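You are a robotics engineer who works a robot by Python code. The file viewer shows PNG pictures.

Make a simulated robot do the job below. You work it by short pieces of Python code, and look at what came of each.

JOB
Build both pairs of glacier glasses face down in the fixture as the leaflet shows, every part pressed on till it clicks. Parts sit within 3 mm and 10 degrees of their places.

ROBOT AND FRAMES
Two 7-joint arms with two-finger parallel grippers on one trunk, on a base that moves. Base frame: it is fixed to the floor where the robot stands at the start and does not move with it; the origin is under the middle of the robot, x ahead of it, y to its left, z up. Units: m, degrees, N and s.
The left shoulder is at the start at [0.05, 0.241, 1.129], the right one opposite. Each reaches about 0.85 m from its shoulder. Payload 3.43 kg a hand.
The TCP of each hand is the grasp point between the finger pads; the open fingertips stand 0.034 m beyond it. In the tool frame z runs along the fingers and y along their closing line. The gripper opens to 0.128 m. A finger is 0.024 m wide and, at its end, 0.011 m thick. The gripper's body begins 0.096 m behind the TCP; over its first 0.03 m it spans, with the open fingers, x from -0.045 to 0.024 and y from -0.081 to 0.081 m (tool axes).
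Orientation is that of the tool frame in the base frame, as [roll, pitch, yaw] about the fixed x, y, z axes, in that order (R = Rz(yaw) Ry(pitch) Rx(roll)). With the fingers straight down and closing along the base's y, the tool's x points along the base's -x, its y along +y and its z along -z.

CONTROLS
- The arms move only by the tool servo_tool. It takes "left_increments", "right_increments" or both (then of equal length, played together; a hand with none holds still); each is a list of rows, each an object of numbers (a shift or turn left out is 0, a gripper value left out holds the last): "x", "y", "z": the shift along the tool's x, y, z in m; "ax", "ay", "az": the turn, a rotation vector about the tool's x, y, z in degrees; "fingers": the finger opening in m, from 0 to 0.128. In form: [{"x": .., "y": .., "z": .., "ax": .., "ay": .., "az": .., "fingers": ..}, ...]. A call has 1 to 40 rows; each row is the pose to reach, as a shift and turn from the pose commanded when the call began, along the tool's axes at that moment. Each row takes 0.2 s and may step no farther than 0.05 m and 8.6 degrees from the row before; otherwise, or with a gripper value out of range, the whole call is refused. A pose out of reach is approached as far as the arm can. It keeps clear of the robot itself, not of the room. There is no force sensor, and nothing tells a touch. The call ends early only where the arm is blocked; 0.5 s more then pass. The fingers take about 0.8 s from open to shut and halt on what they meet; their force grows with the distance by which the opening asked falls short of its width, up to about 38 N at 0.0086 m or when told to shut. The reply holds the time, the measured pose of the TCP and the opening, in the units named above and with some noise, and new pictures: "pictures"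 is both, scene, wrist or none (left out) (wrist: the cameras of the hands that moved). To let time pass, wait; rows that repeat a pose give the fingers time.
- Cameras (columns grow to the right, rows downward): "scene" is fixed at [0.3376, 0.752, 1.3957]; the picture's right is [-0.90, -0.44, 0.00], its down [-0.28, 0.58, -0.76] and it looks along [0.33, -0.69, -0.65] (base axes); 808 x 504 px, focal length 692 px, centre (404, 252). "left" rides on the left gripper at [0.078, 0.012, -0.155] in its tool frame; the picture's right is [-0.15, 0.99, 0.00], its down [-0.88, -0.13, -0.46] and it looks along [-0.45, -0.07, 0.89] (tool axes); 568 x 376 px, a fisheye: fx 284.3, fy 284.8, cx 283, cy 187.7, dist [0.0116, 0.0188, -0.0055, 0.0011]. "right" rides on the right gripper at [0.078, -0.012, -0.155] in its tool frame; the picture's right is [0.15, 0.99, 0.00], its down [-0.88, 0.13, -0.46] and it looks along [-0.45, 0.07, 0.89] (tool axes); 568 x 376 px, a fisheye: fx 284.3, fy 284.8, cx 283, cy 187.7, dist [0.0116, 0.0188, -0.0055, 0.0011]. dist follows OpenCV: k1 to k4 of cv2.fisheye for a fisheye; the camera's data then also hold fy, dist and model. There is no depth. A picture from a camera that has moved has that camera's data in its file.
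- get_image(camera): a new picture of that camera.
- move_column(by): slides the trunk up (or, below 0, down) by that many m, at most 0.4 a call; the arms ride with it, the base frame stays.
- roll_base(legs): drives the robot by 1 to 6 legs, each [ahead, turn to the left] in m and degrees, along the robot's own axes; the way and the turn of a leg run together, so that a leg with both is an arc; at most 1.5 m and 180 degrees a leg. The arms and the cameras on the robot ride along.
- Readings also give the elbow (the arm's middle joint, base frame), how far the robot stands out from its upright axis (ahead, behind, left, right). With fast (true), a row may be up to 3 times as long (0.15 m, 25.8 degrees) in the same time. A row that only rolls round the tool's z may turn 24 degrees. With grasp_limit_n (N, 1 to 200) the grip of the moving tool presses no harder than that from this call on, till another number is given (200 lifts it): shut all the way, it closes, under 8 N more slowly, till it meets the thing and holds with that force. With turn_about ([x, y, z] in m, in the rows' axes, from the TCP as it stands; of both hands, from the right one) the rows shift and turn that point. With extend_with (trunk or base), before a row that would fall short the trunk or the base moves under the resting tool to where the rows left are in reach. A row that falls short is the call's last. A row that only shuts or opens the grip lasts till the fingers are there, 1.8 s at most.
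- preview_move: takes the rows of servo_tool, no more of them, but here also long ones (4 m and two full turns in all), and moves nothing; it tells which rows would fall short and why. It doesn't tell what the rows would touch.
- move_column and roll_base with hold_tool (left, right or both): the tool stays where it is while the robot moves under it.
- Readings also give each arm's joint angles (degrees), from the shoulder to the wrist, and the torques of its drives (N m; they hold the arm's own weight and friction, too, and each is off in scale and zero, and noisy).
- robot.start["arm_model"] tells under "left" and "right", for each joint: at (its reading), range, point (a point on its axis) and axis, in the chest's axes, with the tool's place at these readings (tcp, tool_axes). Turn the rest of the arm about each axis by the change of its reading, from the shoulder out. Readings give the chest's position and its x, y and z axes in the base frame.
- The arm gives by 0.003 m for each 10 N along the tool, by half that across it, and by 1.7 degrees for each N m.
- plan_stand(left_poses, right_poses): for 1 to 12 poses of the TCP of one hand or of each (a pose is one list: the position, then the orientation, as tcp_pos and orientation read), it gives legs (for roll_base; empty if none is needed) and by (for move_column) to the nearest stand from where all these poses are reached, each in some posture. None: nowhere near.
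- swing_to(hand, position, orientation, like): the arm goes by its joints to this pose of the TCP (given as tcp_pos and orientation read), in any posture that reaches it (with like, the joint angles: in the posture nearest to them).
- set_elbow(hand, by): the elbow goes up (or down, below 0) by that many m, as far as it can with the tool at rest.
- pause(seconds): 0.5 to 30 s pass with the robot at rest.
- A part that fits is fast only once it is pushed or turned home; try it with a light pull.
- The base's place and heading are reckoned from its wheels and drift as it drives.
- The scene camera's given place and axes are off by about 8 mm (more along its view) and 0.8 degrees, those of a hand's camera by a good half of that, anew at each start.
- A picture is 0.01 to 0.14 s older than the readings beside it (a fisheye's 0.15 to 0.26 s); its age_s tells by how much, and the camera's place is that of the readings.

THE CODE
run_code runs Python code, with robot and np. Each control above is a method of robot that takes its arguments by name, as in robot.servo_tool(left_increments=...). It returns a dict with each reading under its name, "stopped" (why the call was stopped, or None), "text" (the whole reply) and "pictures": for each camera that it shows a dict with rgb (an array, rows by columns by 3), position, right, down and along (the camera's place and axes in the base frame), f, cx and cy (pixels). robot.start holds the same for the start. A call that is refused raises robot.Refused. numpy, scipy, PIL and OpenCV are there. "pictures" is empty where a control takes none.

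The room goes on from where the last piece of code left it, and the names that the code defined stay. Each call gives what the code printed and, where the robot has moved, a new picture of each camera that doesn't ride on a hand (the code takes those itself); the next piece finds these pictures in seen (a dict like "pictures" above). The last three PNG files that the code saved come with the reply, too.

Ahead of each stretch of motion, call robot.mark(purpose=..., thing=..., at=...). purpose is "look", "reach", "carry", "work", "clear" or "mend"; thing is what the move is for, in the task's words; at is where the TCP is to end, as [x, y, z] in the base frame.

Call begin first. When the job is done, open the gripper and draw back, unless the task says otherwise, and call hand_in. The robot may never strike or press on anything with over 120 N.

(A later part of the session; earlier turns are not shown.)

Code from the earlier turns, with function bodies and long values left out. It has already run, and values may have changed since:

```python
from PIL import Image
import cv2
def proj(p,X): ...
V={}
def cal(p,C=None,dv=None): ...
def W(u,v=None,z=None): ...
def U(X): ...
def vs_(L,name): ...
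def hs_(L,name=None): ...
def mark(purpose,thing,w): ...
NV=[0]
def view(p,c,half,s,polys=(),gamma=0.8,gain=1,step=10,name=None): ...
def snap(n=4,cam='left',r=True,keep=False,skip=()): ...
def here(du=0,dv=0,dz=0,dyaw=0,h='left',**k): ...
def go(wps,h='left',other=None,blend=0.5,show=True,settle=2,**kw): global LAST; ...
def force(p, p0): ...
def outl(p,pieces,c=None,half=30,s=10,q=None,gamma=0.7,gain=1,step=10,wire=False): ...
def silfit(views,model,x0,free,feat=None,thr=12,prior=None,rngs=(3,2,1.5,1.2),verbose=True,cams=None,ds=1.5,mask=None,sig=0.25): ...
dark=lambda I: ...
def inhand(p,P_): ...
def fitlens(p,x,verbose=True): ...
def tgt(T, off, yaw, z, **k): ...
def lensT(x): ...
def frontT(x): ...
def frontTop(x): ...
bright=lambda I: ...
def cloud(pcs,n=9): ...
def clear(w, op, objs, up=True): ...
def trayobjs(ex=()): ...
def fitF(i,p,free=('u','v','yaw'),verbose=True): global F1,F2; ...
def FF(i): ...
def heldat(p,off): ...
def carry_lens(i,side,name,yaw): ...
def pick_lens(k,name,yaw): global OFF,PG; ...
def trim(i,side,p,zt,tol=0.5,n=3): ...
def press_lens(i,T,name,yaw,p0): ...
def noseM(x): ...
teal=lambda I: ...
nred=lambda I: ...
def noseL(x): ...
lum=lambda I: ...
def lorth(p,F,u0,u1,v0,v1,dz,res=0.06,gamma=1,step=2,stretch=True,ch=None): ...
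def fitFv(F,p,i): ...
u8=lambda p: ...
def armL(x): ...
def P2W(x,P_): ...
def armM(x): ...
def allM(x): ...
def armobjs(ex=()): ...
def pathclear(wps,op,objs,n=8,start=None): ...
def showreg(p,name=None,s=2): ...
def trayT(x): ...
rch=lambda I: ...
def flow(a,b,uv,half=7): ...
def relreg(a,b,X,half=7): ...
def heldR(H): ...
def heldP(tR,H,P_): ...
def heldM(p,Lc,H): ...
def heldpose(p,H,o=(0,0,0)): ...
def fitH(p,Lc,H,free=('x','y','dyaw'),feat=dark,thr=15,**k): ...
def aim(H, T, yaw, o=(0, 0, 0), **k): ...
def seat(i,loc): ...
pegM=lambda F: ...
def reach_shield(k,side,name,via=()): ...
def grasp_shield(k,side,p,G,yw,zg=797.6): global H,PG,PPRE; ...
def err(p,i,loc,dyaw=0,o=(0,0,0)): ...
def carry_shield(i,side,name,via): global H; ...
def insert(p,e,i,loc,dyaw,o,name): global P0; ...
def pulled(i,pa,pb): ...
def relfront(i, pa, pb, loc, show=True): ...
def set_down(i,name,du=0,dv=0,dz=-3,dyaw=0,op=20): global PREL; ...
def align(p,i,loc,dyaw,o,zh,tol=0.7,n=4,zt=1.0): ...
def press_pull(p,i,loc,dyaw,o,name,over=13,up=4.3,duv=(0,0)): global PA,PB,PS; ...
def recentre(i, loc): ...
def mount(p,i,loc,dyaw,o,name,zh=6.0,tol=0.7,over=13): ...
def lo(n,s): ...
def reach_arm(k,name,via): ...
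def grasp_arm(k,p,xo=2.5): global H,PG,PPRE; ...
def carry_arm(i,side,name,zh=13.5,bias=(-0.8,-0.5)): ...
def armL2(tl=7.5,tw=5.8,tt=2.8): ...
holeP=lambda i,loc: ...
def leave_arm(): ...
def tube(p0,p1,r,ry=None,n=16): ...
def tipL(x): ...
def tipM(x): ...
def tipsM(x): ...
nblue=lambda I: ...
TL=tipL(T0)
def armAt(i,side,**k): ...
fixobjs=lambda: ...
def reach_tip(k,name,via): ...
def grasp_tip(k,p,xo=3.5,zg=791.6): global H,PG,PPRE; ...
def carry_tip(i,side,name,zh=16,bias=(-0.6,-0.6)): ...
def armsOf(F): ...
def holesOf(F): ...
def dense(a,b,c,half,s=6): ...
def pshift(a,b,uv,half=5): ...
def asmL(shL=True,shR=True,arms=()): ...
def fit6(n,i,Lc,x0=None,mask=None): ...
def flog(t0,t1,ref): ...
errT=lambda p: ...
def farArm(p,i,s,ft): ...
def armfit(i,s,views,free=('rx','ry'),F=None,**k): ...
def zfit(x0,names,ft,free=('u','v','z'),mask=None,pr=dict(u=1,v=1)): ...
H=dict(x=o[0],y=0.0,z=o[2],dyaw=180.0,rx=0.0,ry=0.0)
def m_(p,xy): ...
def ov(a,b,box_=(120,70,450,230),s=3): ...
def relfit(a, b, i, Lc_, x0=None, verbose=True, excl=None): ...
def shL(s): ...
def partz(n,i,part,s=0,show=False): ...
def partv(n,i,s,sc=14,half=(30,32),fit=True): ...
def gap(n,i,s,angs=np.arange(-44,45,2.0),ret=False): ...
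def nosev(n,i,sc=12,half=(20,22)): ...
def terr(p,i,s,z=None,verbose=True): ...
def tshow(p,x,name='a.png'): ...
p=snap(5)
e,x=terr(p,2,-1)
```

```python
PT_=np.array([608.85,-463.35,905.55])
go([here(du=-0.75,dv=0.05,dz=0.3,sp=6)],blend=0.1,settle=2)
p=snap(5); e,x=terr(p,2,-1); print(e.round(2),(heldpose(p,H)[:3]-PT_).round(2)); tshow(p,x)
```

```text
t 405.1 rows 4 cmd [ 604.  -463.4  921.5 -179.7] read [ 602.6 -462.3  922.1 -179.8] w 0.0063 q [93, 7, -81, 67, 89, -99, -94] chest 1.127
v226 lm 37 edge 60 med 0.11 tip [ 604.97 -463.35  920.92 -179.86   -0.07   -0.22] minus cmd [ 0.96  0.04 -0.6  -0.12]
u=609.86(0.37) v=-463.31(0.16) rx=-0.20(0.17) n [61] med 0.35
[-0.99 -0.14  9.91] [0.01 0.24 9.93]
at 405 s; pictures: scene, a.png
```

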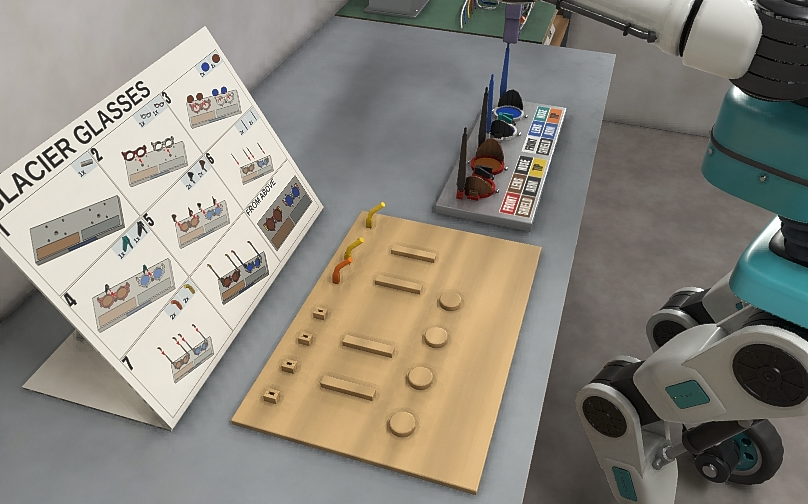

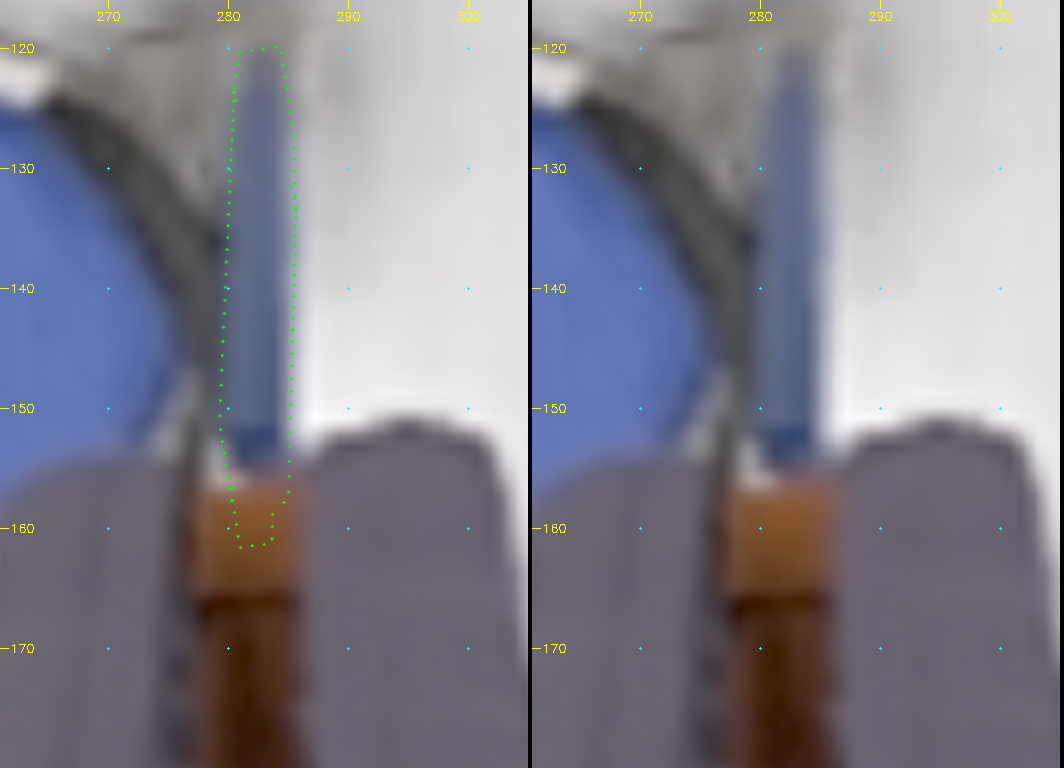

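```python
def shoulder_u(n,v,zs,u0=608.8,show=False):
    p=V[n]; q=cal(p); us=np.arange(-3,7,0.1); uv=proj(q,W(np.c_[u0+us,np.full(len(us),v),np.full(len(us),zs)])).astype(np.float32)
    I=np.mean([cv2.remap(p['rgb'].astype(np.float32),uv[None,:,0]+d,uv[None,:,1],cv2.INTER_CUBIC)[0] for d in(-0.7,0,0.7)],0)
    return us,I
for n in('v224','v225','v226'):
    us,I=shoulder_u(n,-463.35,905.55); print(n); print(' '.join('%.1f:%d/%d'%(a,b[0],b[2]) for a,b in zip(us[::4],I[::4])))
```

```text
v224
-3.0:83/38 -2.6:80/45 -2.2:71/53 -1.8:63/58 -1.4:53/63 -1.0:45/66 -0.6:41/69 -0.2:38/71 0.2:38/72 0.6:37/71 1.0:37/69 1.4:35/66 1.8:32/63 2.2:29/60 2.6:28/60 3.0:30/64 3.4:34/70 3.8:38/76 4.2:40/80 4.6:42/82 5.0:41/82 5.4:42/82 5.8:42/83 6.2:43/83 6.6:43/83
v225
-3.0:76/13 -2.6:79/14 -2.2:82/15 -1.8:85/15 -1.4:88/16 -1.0:90/18 -0.6:92/22 -0.2:94/29 0.2:93/36 0.6:88/44 1.0:81/50 1.4:67/54 1.8:53/54 2.2:40/54 2.6:32/55 3.0:27/59 3.4:28/64 3.8:32/71 4.2:37/78 4.6:40/82 5.0:40/83 5.4:41/84 5.8:41/84 6.2:42/85 6.6:42/84
v226
-3.0:85/17 -2.6:87/18 -2.2:89/19 -1.8:90/24 -1.4:91/28 -1.0:88/36 -0.6:84/44 -0.2:75/52 0.2:63/56 0.6:49/59 1.0:40/62 1.4:33/64 1.8:25/63 2.2:21/62 2.6:18/61 3.0:20/63 3.4:28/72 3.8:37/81 4.2:41/85 4.6:41/84 5.0:41/85 5.4:41/84 5.8:42/84 6.2:42/85 6.6:43/85
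at 405 s; pictures: none, as the robot has not moved
```

```python
PT_[0]=609.1; P0=p; n0='v%d'%NV[0]; mark("work","orange tip (white front, right): press on",here(dz=-11))
go([here(du=0.0,dv=-0.1,dz=-5.5,sp=10)],blend=0.1,settle=2)
p=snap(5); n1='v%d'%NV[0]; print((heldpose(p,H)[:3]-PT_).round(2),force(p,P0)); relfit(n0,n1,2,asmL(arms=(1,)))
hs_([view(q_,(283,148),(22,32),12,gamma=0.6) for q_ in(P0,p)],'a.png')
```

```text
t 406.4 rows 6 cmd [ 604.  -463.5  916.  -179.7] read [ 602.3 -461.   918.7 -179.8] w 0.0063 q [92, 8, -81, 68, 88, -99, -94] chest 1.127
v227 lm 37 edge 58 med 0.11 tip [ 604.86 -461.94  917.37 -179.78   -0.15   -0.31] minus cmd [ 0.86  1.55  1.36 -0.04]
[-0.34  1.65  6.39] [-0.4 -0.8 -3.2]
v226 v227 hand [-0.11  1.41 -3.54] rot [ 0.08 -0.07 -0.1 ] | front duv [-0.11  0.47] yaw -0.20 rx 0.40 ry 0.20 lift L,mid,R [np.float64(0.57), np.float64(0.13), np.float64(-0.3)] n 348 at 589.5 -397.4 0.1
at 406 s; pictures: scene, a.png
```

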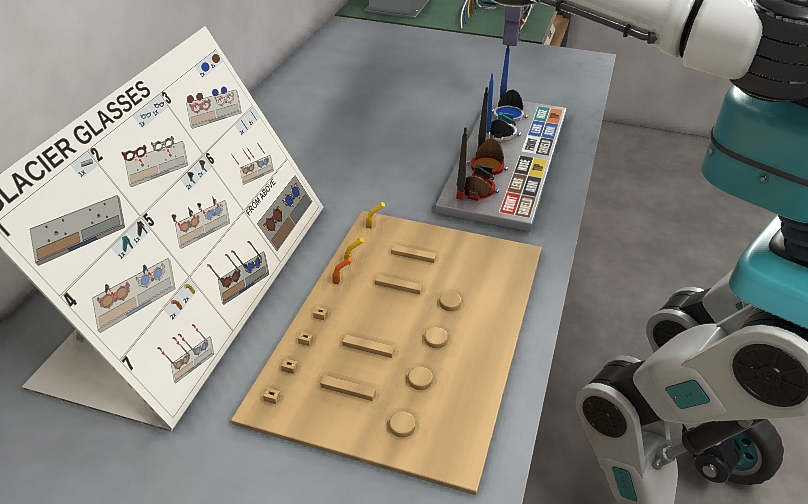

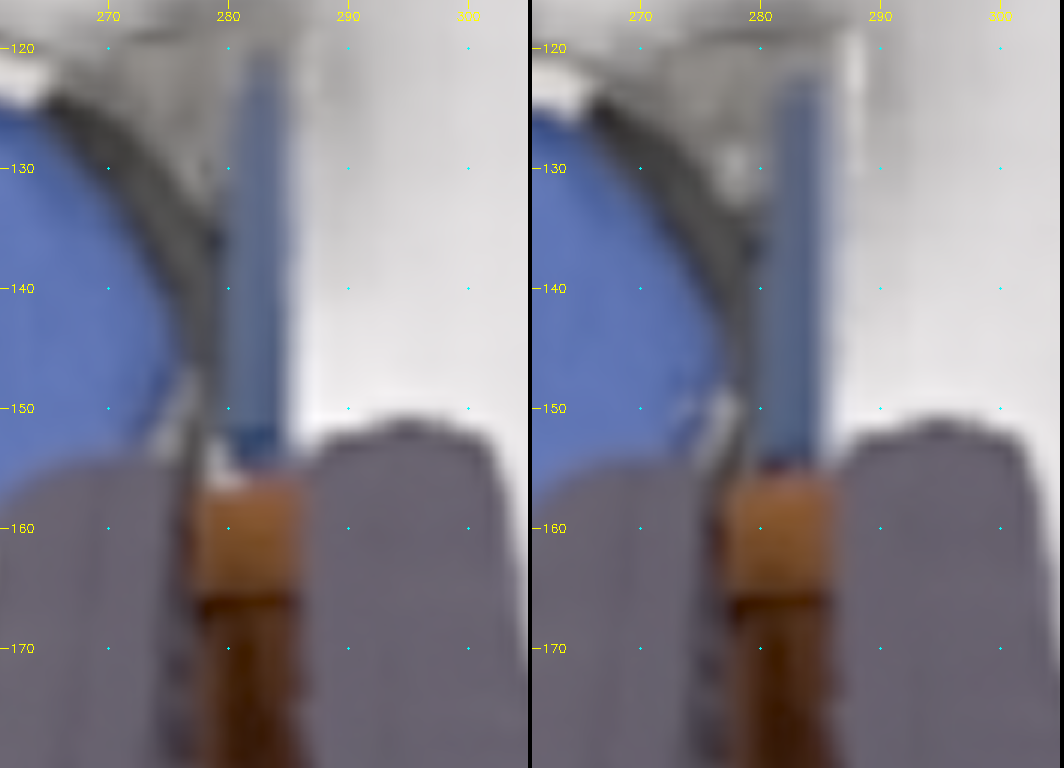

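```python
def featmove(a,b,pts):
    qa,qb=cal(V[a]),cal(V[b])
    for nm_,P_ in pts.items():
        ua=proj(qa,W(*P_)); ub=proj(qb,W(*P_)); s,rr=pshift(a,b,tuple(ua),4)
        J=np.array([proj(qb,W(*(np.array(P_)+e)))-ub for e in np.eye(3)]).T; res=np.array(s)-(ub-ua)
        print('%-8s'%nm_,ua.round(0),'static',(ub-ua).round(2),'seen',s,rr,'-> du,dv',np.linalg.solve(J[:,:2],res).round(2),' (dz 1 mm looks like',np.linalg.solve(J[:,:2],J[:,2]).round(2),')')
PW2=dict(hinge=(613,-463,810),nose=(598,-397.5,814),noseleg=(577,-388,814),shL=(575,-341,825),farfoot=(612,-331,811),farpeg=(608.5,-331,914),pin=(618,-430,803),label=(535,-400,796.3),aRRpeg=(607.5,-284,914))
featmove(n0,n1,PW2); featmove('v225',n0,PW2)
for n in('v224','v225',n0,n1):
    x=silfit([V[n]],armM,dict(armAt(2,-1,rx=0,ry=0),u=609.0,z=810.7),['v','rx'],feat=nred,thr=10,rngs=(2,1.5,1.2),ds=0.7,prior=dict(v=2,rx=2),verbose=False); print(n,'foot v %.2f rx %.2f top v %.2f'%(x['v'],x['rx'],U(P2W(x,[0,0,100]))[1]),'tip v %.2f'%heldpose(V[n],H)[1],np.round(np.array(V[n]['tq'])-V['v224']['tq'],2))
```

```text
hinge    [283. 121.] static [1.15 0.65] seen [0.21, 2.61] 0.27 -> du,dv [-1.99  1.26]  (dz 1 mm looks like [-0.24  0.03] )
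nose     [225. 144.] static [0.42 0.83] seen [0.05, 0.97] 0.2 -> du,dv [-0.1   0.44]  (dz 1 mm looks like [-0.29  0.26] )
noseleg  [221. 162.] static [0.33 1.03] seen [0.11, 1.03] 0.1 -> du,dv [0.03 0.26]  (dz 1 mm looks like [-0.37  0.29] )
shL      [181. 173.] static [-0.15  1.11] seen [-0.75, 1.34] 0.05 -> du,dv [-0.17  0.82]  (dz 1 mm looks like [-0.39  0.47] )
farfoot  [169. 140.] static [-0.27  0.7 ] seen [-0.63, 0.65] 0.12 -> du,dv [0.14 0.42]  (dz 1 mm looks like [-0.24  0.49] )
farpeg   [127. 182.] static [-0.84  1.47] seen [-1.02, 1.15] 0.14 -> du,dv [0.3  0.07]  (dz 1 mm looks like [-0.39  0.75] )
pin      [252. 119.] static [0.76 0.58] seen [0.69, 0.7] 0.31 -> du,dv [-0.12  0.1 ]  (dz 1 mm looks like [-0.22  0.14] )
label    [241. 187.] static [0.45 1.24] seen [0.12, 0.89] 0.33 -> du,dv [0.53 0.31]  (dz 1 mm looks like [-0.48  0.24] )
aRRpeg   [ 88. 190.] static [-1.34  1.44] seen [-1.83, 1.56] 0.17 -> du,dv [-0.04  0.66]  (dz 1 mm looks like [-0.4  1. ] )
hinge    [282. 122.] static [ 0.21 -1.06] seen [0.71, -1.33] 0.29 -> du,dv [ 0.22 -0.57]  (dz 1 mm looks like [-0.24  0.04] )
nose     [225. 145.] static [ 0.14 -0.97] seen [0.06, -1.09] 0.21 -> du,dv [0.15 0.06]  (dz 1 mm looks like [-0.29  0.26] )
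noseleg  [221. 163.] static [ 0.13 -0.9 ] seen [0.17, -0.83] 0.09 -> du,dv [-0.09 -0.03]  (dz 1 mm looks like [-0.36  0.3 ] )
shL      [181. 174.] static [ 0.06 -0.86] seen [-0.34, -1.03] 0.05 -> du,dv [0.28 0.43]  (dz 1 mm looks like [-0.38  0.47] )
farfoot  [169. 141.] static [ 0.06 -0.88] seen [-0.03, -0.63] 0.11 -> du,dv [-0.28  0.19]  (dz 1 mm looks like [-0.24  0.49] )
farpeg   [127. 183.] static [-0.1  -1.26] seen [-0.34, -0.89] 0.12 -> du,dv [-0.3   0.39]  (dz 1 mm looks like [-0.39  0.74] )
pin      [252. 120.] static [ 0.17 -1.01] seen [-0.13, -0.96] 0.25 -> du,dv [-0.01  0.33]  (dz 1 mm looks like [-0.21  0.15] )
label    [241. 188.] static [ 0.17 -0.77] seen [0.19, -0.49] 0.26 -> du,dv [-0.38  0.05]  (dz 1 mm looks like [-0.48  0.24] )
aRRpeg   [ 88. 191.] static [-0.17 -1.11] seen [0.01, -0.8] 0.11 -> du,dv [-0.32 -0.06]  (dz 1 mm looks like [-0.39  0.99] )
v224 foot v -462.85 rx 0.46 top v -463.66 tip v -462.64 [0. 0. 0. 0. 0. 0. 0.]
v225 foot v -462.83 rx 0.20 top v -463.18 tip v -463.50 [ 0.42  0.1  -0.04 -0.1   0.03 -0.03  0.  ]
v226 foot v -463.39 rx -0.45 top v -462.61 tip v -463.11 [-0.08 -0.26  0.19 -0.33  0.06 -0.04 -0.04]
v227 foot v -462.09 rx -0.01 top v -462.08 tip v -461.70 [-1.47 -0.77 -0.74 -0.23  0.03  0.   -0.01]
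at 406 s; pictures: none, as the robot has not moved
```

```python
go([here(du=0.0,dv=-0.4,dz=-5.0,sp=10)],blend=0.1,settle=2)
p=snap(5); n2='v%d'%NV[0]; print((heldpose(p,H)[:3]-PT_).round(2),force(p,P0)); relfit(n0,n2,2,asmL(arms=(1,)))
hs_([view(q_,(283,148),(22,32),12,gamma=0.6) for q_ in(V[n1],p)],'a.png')
```

```text
t 407.7 rows 6 cmd [ 604.  -463.9  911.  -179.7] read [ 601.7 -463.6  916.6 -179.8] w 0.0063 q [92, 8, -82, 68, 88, -98, -94] chest 1.127
v228 lm 35 edge 56 med 0.11 tip [ 604.38 -463.74  914.33 -179.79   -0.27   -0.42] minus cmd [ 0.38  0.15  3.31 -0.05]
[-0.81 -0.16  3.35] [-1.9  2.3 -6.9]
v226 v228 hand [-0.59 -0.39 -6.59] rot [ 0.07 -0.2  -0.2 ] | front duv [-0.02  0.06] yaw -0.31 rx 0.77 ry 0.16 lift L,mid,R [np.float64(1.39), np.float64(0.55), np.float64(-0.28)] n 348 at 589.5 -397.4 0.1
at 408 s; pictures: scene, a.png
```

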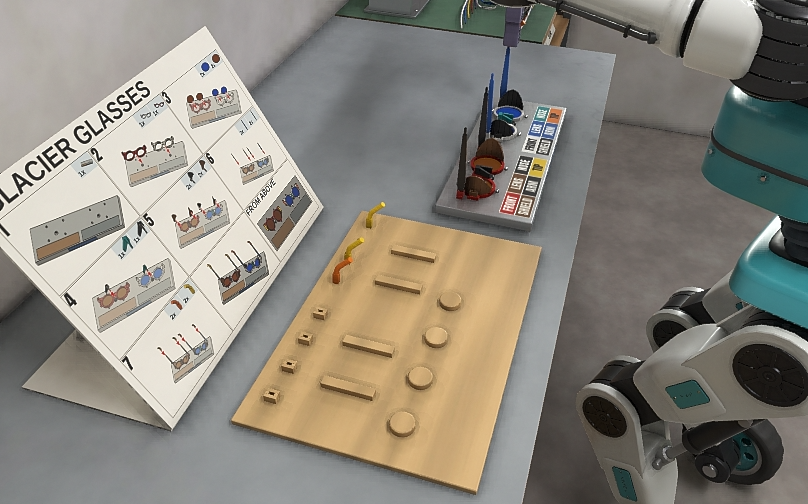

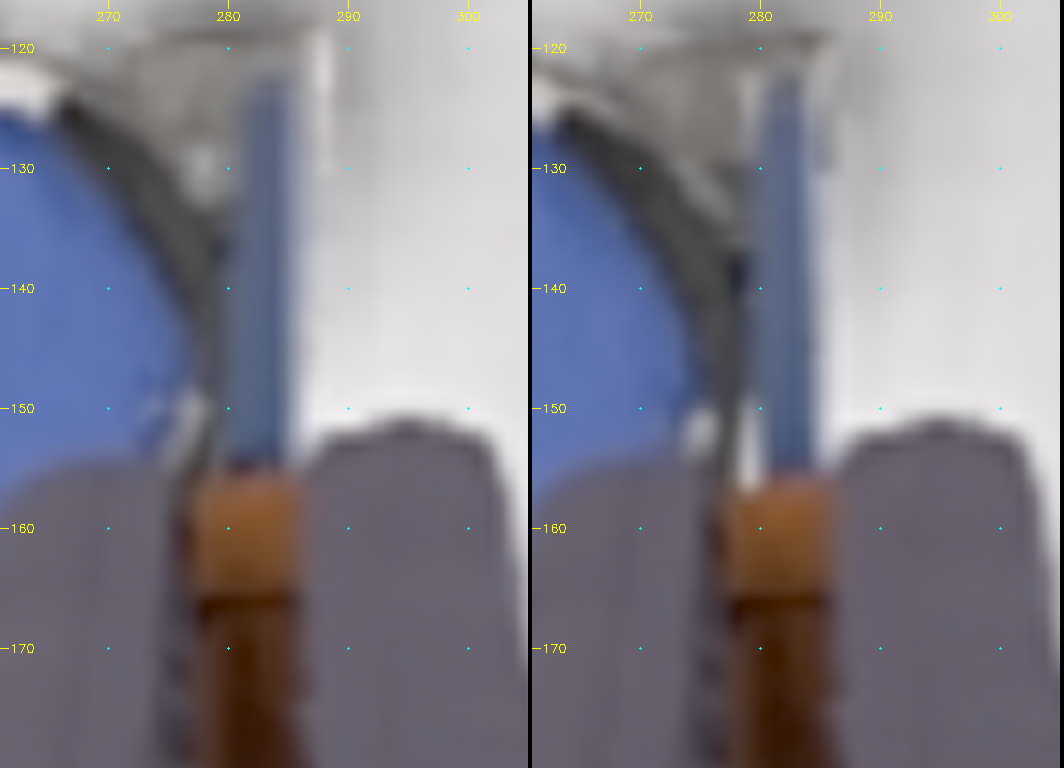

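```python
go([here(du=0.3,dv=0.4,dz=-4.0,sp=10)],blend=0.1,settle=2)
p=snap(5); n3='v%d'%NV[0]; print((heldpose(p,H)[:3]-PT_).round(2),force(p,P0)); relfit(n0,n3,2,asmL(arms=(1,)))
hs_([view(q_,(283,148),(22,32),12,gamma=0.6) for q_ in(V[n2],p)],'a.png')
```

```text
t 408.8 rows 5 cmd [ 604.3 -463.5  907.  -179.7] read [ 602.2 -463.3  911.6 -179.8] w 0.0063 q [92, 8, -82, 68, 88, -98, -94] chest 1.127
v229 lm 37 edge 54 med 0.11 tip [ 605.36 -463.58  910.97 -179.84   -0.21   -0.48] minus cmd [ 1.05 -0.09  3.95 -0.1 ]
[ 0.16 -0.02 -0.02] [-0.1  0.1 -7. ]
v226 v229 hand [ 0.39 -0.23 -9.95] rot [ 0.02 -0.13 -0.27] | front duv [-0.04  0.08] yaw -0.39 rx 1.30 ry 0.57 lift L,mid,R [np.float64(2.54), np.float64(1.14), np.float64(-0.26)] n 348 at 589.5 -397.4 0.1
at 409 s; pictures: scene, a.png
```

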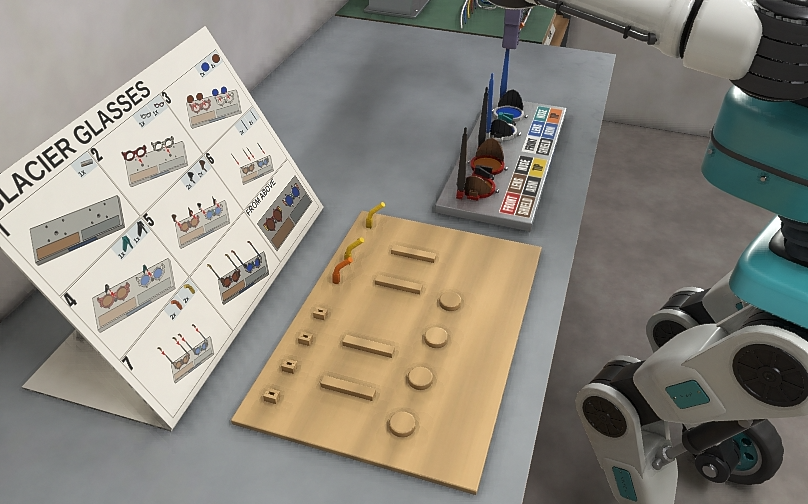

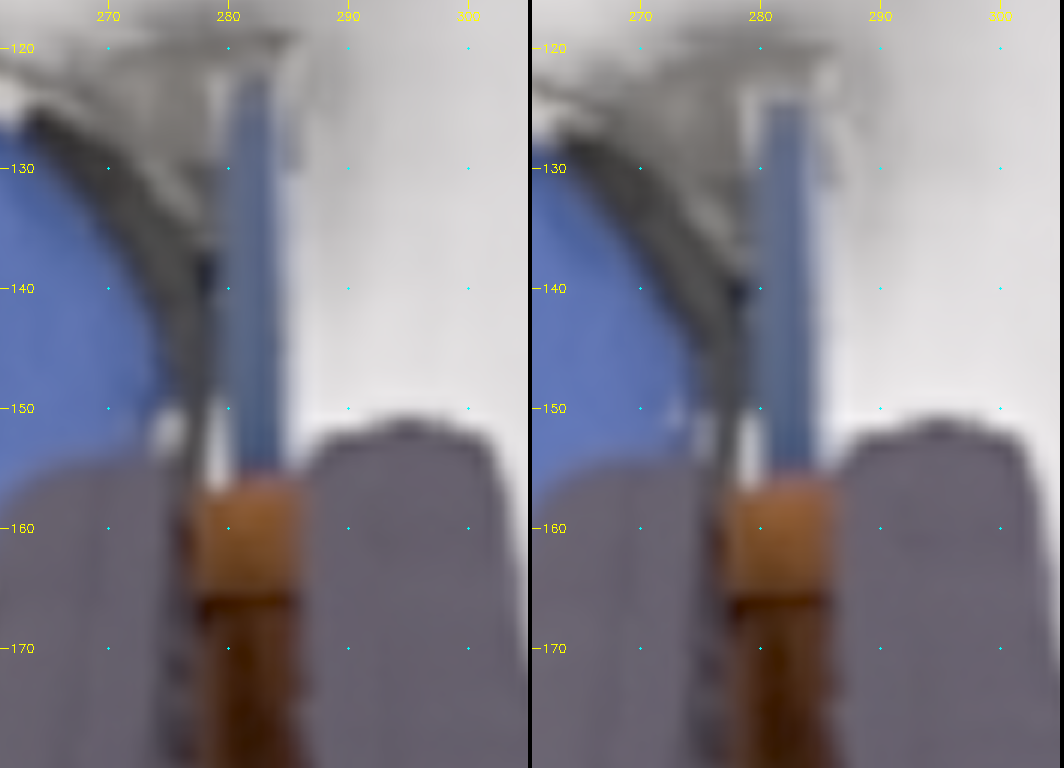

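```python
go([here(dz=-2.5,sp=10)],blend=0.1,settle=2)
p=snap(5); n4='v%d'%NV[0]; print((heldpose(p,H)[:3]-PT_).round(2),force(p,P0)); relfit(n0,n4,2,asmL(arms=(1,)))
hs_([view(q_,(283,148),(22,32),12,gamma=0.6) for q_ in(V[n3],p)],'a.png')
for n in(n0,n2,n3,n4):
    x=silfit([V[n]],armM,dict(armAt(2,1,rx=0,ry=0),u=608.3,z=810.7),['rx','ry','z'],feat=nred,thr=10,rngs=(4,3,2,1.2),ds=0.7,prior=dict(z=3,rx=3,ry=3),verbose=True)
```

```text
t 409.7 rows 4 cmd [ 604.3 -463.5  904.5 -179.7] read [ 602.9 -463.6  911.2 -179.8] w 0.0063 q [91, 8, -82, 68, 88, -98, -94] chest 1.1259
v230 lm 37 edge 52 med 0.14 tip [ 605.01 -463.77  909.97 -179.91   -0.36   -0.58] minus cmd [ 0.7  -0.28  5.45 -0.17]
[-0.18 -0.21 -1.01] [ -2.    3.6 -11.8]
v226 v230 hand [  0.04  -0.42 -10.95] rot [-0.05 -0.28 -0.36] | front duv [-0.07  0.12] yaw -0.40 rx 0.95 ry 0.23 lift L,mid,R [np.float64(1.83), np.float64(0.8), np.float64(-0.23)] n 348 at 589.5 -397.4 0.1
rx=-0.89(0.32) ry=-0.55(0.17) z=808.61(0.66) n [189] med 0.19
rx=-0.65(0.30) ry=-0.32(0.16) z=809.50(0.62) n [184] med 0.18
rx=0.58(0.25) ry=0.59(0.14) z=812.38(0.49) n [188] med 0.21
rx=0.88(0.23) ry=0.49(0.13) z=812.61(0.46) n [196] med 0.20
at 410 s; pictures: scene, a.png
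```

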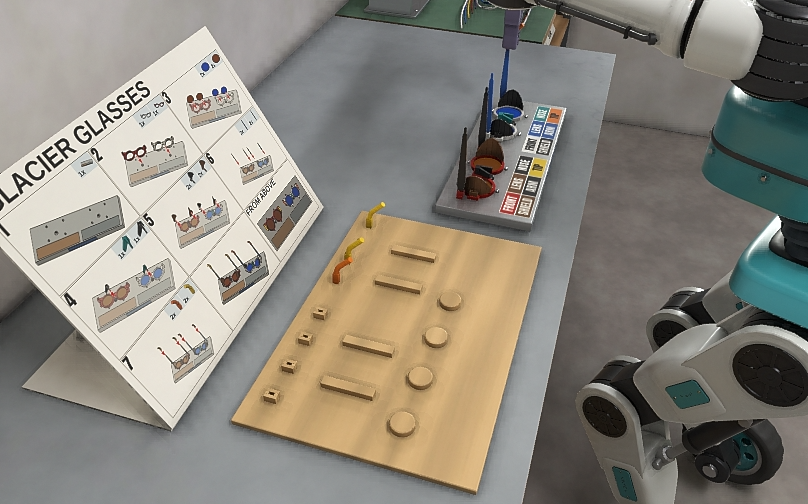

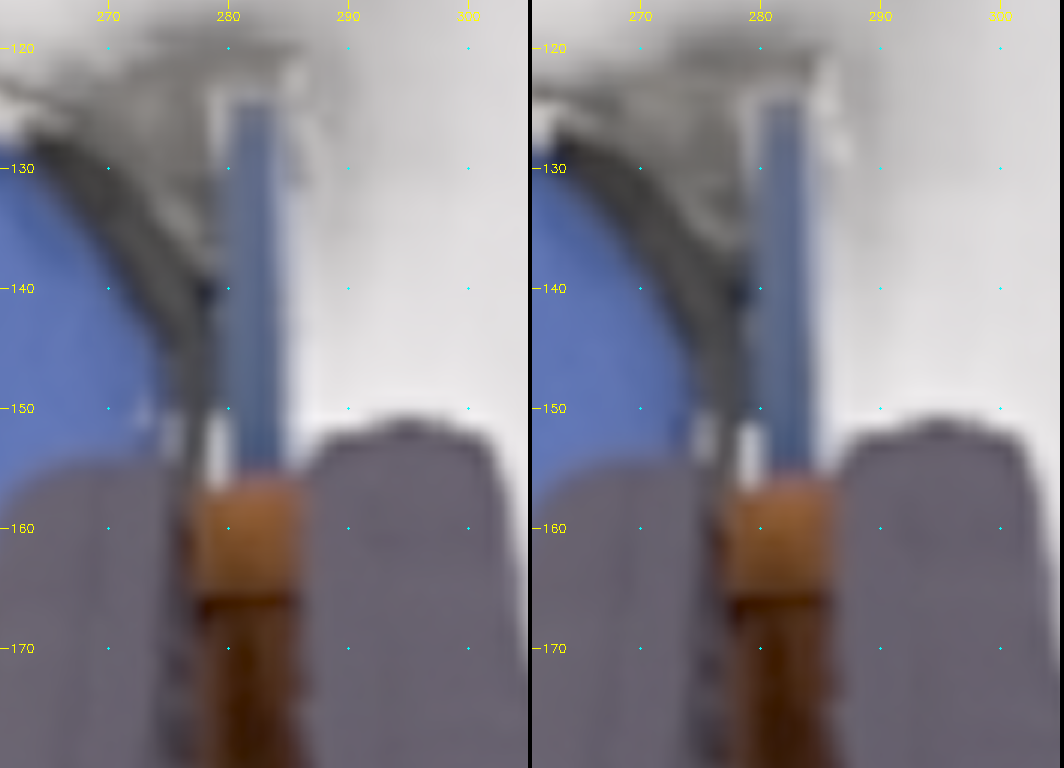

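```python
go([here(dz=-2.5,sp=10)],blend=0.1,settle=2)
p=snap(5); n5='v%d'%NV[0]; print((heldpose(p,H)[:3]-PT_).round(2),force(p,P0)); relfit(n0,n5,2,asmL(arms=(1,)))
hs_([view(q_,(283,148),(22,32),12,gamma=0.6) for q_ in(V[n4],p)],'a.png')
print('tip in hand',pshift(n0,n5,(282,165),4),pshift(n0,n5,(284,219),3))
```

```text
t 410.6 rows 4 cmd [ 604.3 -463.5  902.  -179.7] read [ 602.6 -463.9  911.1 -179.8] w 0.0063 q [91, 8, -82, 68, 88, -98, -94] chest 1.1258
v231 lm 37 edge 52 med 0.12 tip [ 605.05 -463.89  909.61 -179.86   -0.41   -0.64] minus cmd [ 0.75 -0.41  7.6  -0.12]
[-0.13 -0.34 -1.36] [ -2.    0.4 -14.7]
v226 v231 hand [  0.08  -0.55 -11.3 ] rot [-0.   -0.33 -0.42] | front duv [-0.13  0.18] yaw -0.33 rx 1.70 ry 0.60 lift L,mid,R [np.float64(3.17), np.float64(1.34), np.float64(-0.5)] n 348 at 589.5 -397.4 0.1
tip in hand ([-0.0, -0.04], 0.06) ([0.1, -0.04], 0.08)
at 411 s; pictures: scene, a.png
```

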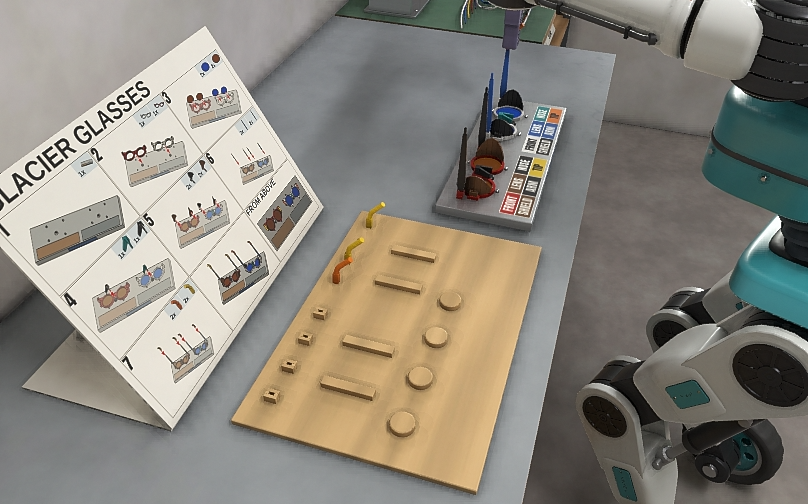

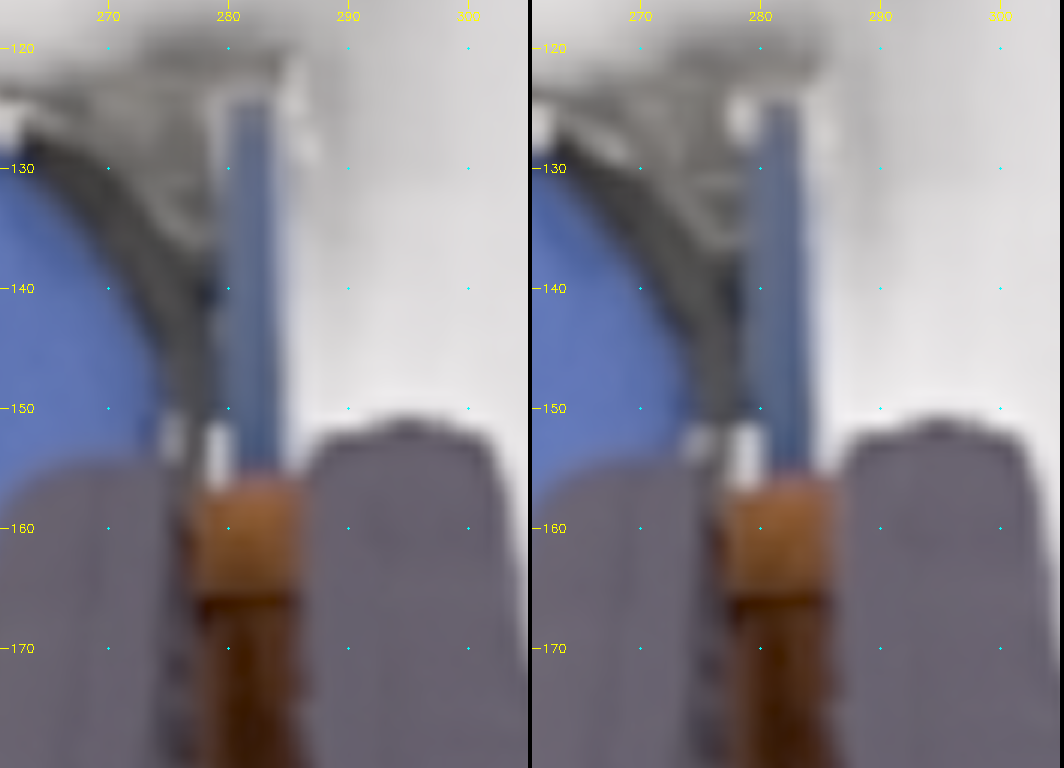

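```python
mark("work","orange tip (white front, right): light pull",here(dz=11.3))
go([here(du=-0.25,dv=0.3,dz=8.5,sp=20),here(du=-0.3,dv=0.3,dz=11.2,sp=10)],blend=0.15,settle=2)
p=snap(5); n6='v%d'%NV[0]; print((heldpose(p,H)[:3]-PT_).round(2),force(p,P0)); relfit(n0,n6,2,asmL(arms=(1,)))
hs_([view(q_,(283,148),(22,32),12,gamma=0.6) for q_ in(V[n4],p)],'a.png')
print('foot',pshift(n4,n6,(282,124),4))
vs_([view(q_,(215,150),(95,45),8,gamma=0.9) for q_ in (V[n0],p)],'b.png')
```

```text
t 412.1 rows 7 cmd [ 604.  -463.2  913.2 -179.7] read [ 604.2 -462.   914.8 -179.7] w 0.0063 q [92, 8, -81, 68, 88, -99, -94] chest 1.1262
v232 lm 37 edge 53 med 0.10 tip [ 605.57 -462.76  911.76 -179.81   -0.     -0.23] minus cmd [ 1.57  0.42 -1.46 -0.07]
[0.36 0.83 0.76] [-1.3  2.7  3.1]
v226 v232 hand [ 0.6   0.58 -9.16] rot [ 0.05  0.07 -0.01] | front duv [-0.4  -0.03] yaw 0.05 rx 0.50 ry 0.63 lift L,mid,R [np.float64(0.21), np.float64(-0.33), np.float64(-0.87)] n 348 at 589.5 -397.4 0.1
foot ([1.95, -1.0], 0.37)
at 412 s; pictures: scene, a.png, b.png
```

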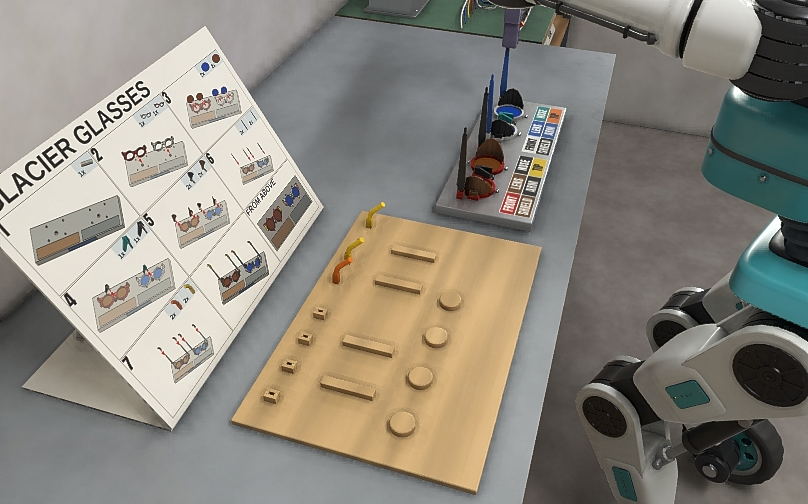

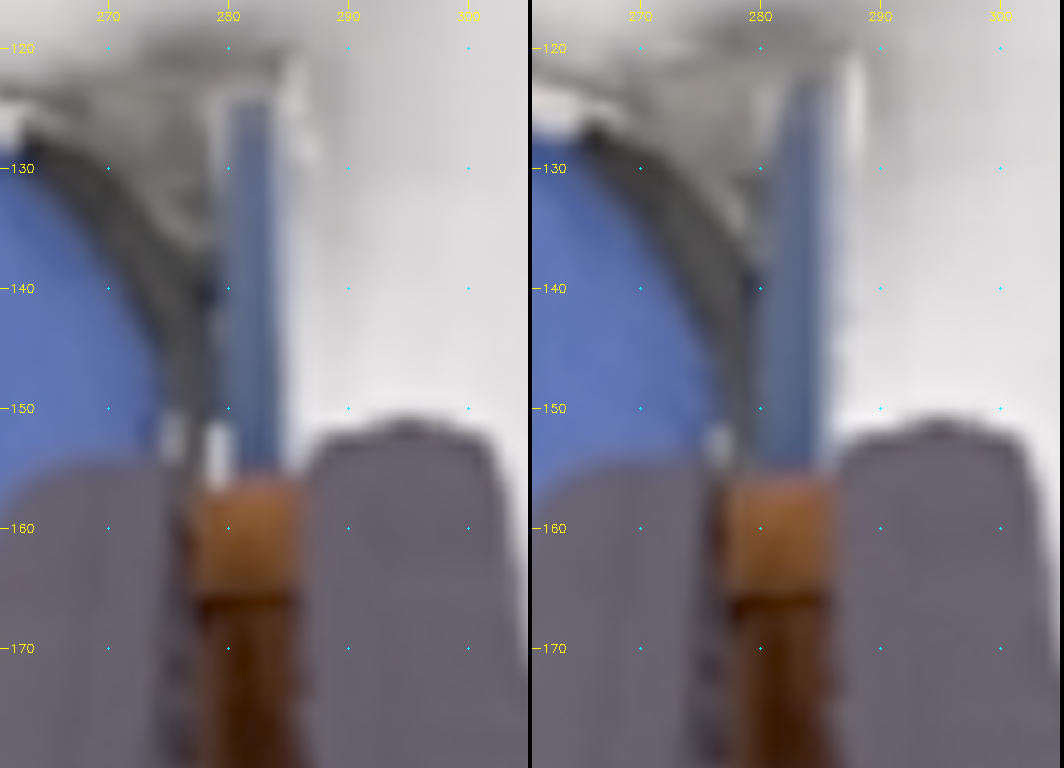

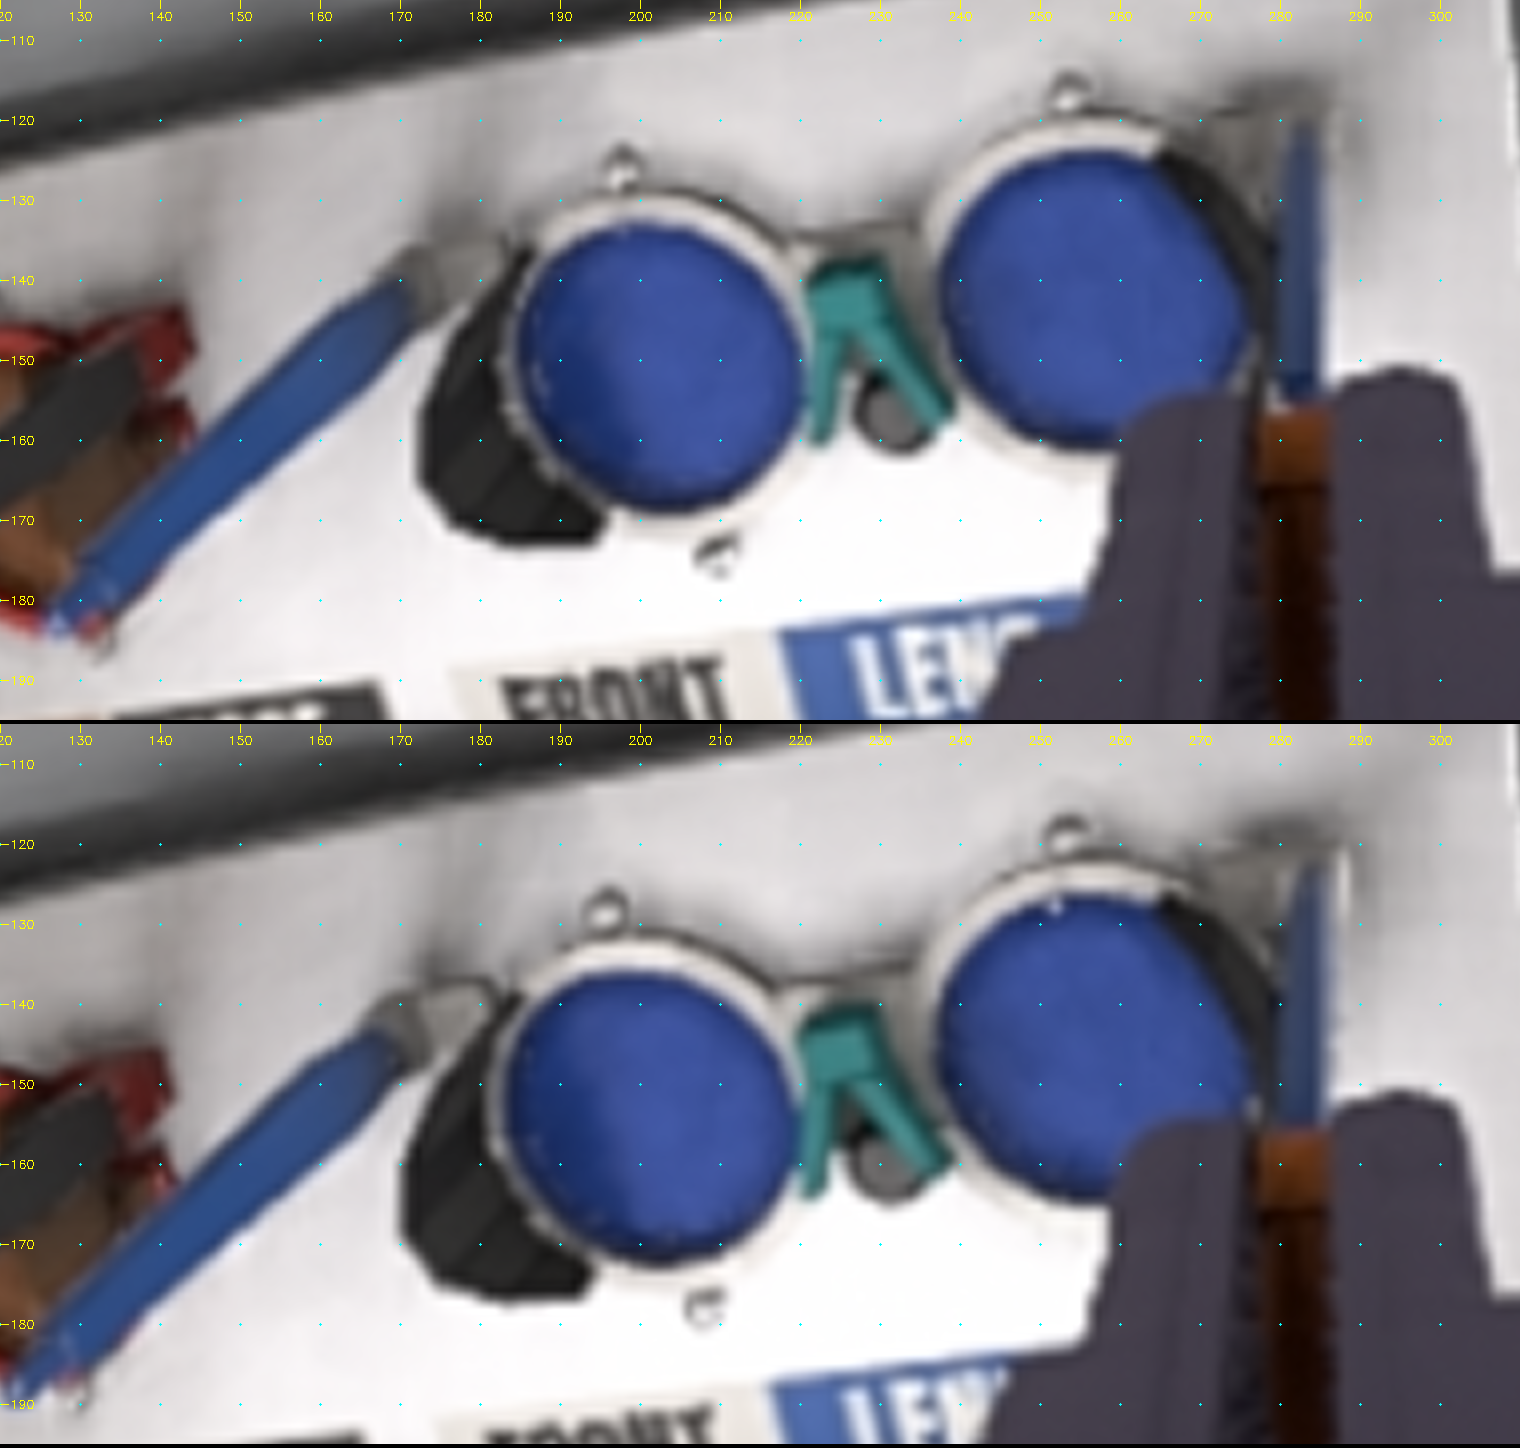

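```python
go([here(du=-0.45,dv=-0.3,dz=2.6,sp=10)],blend=0.1,settle=2)
p=snap(5); n7='v%d'%NV[0]; print((heldpose(p,H)[:3]-PT_).round(2),force(p,P0)); relfit(n0,n7,2,asmL(arms=(1,))); relfit(n6,n7,2,asmL(arms=(1,)))
hs_([view(q_,(283,148),(22,32),12,gamma=0.6) for q_ in(V[n6],p)],'a.png')
for nm_,uv in dict(foot=(283,124),nose=(224,145),farsh=(172,168),farpeg=(123,187),pin=(253,119)).items(): print(nm_,pshift(n6,n7,uv,4))
vs_([view(q_,(215,150),(95,45),8,gamma=0.9) for q_ in (V[n6],p)],'b.png')
```

```text
t 413.0 rows 4 cmd [ 603.6 -463.5  915.8 -179.7] read [ 602.9 -461.6  918.6 -179.7] w 0.0063 q [92, 8, -81, 68, 88, -99, -94] chest 1.1263
v233 lm 36 edge 57 med 0.11 tip [ 605.49 -462.66  916.63 -179.79   -0.06   -0.26] minus cmd [ 1.94  0.83  0.81 -0.05]
[0.28 0.93 5.64] [-0.5 -1.1 -0. ]
v226 v233 hand [ 0.53  0.69 -4.29] rot [ 0.07  0.02 -0.04] | front duv [-0.45 -1.77] yaw 0.42 rx 0.02 ry 0.08 lift L,mid,R [np.float64(-0.68), np.float64(-0.7), np.float64(-0.73)] n 348 at 589.5 -397.4 0.1
v232 v233 hand [-0.08  0.11  4.87] rot [ 0.01 -0.05 -0.03] | front duv [-0.15 -1.6 ] yaw 0.42 rx -0.17 ry -0.27 lift L,mid,R [np.float64(-0.81), np.float64(-0.63), np.float64(-0.45)] n 380 at 588.4 -397.2 -0.7
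foot ([0.8, -0.25], 0.62)
nose ([2.46, -1.77], 0.18)
farsh ([3.3, -1.56], 0.03)
farpeg ([-1.01, -2.96], 0.41)
pin ([0.71, -1.24], 0.21)
at 413 s; pictures: scene, a.png, b.png
```

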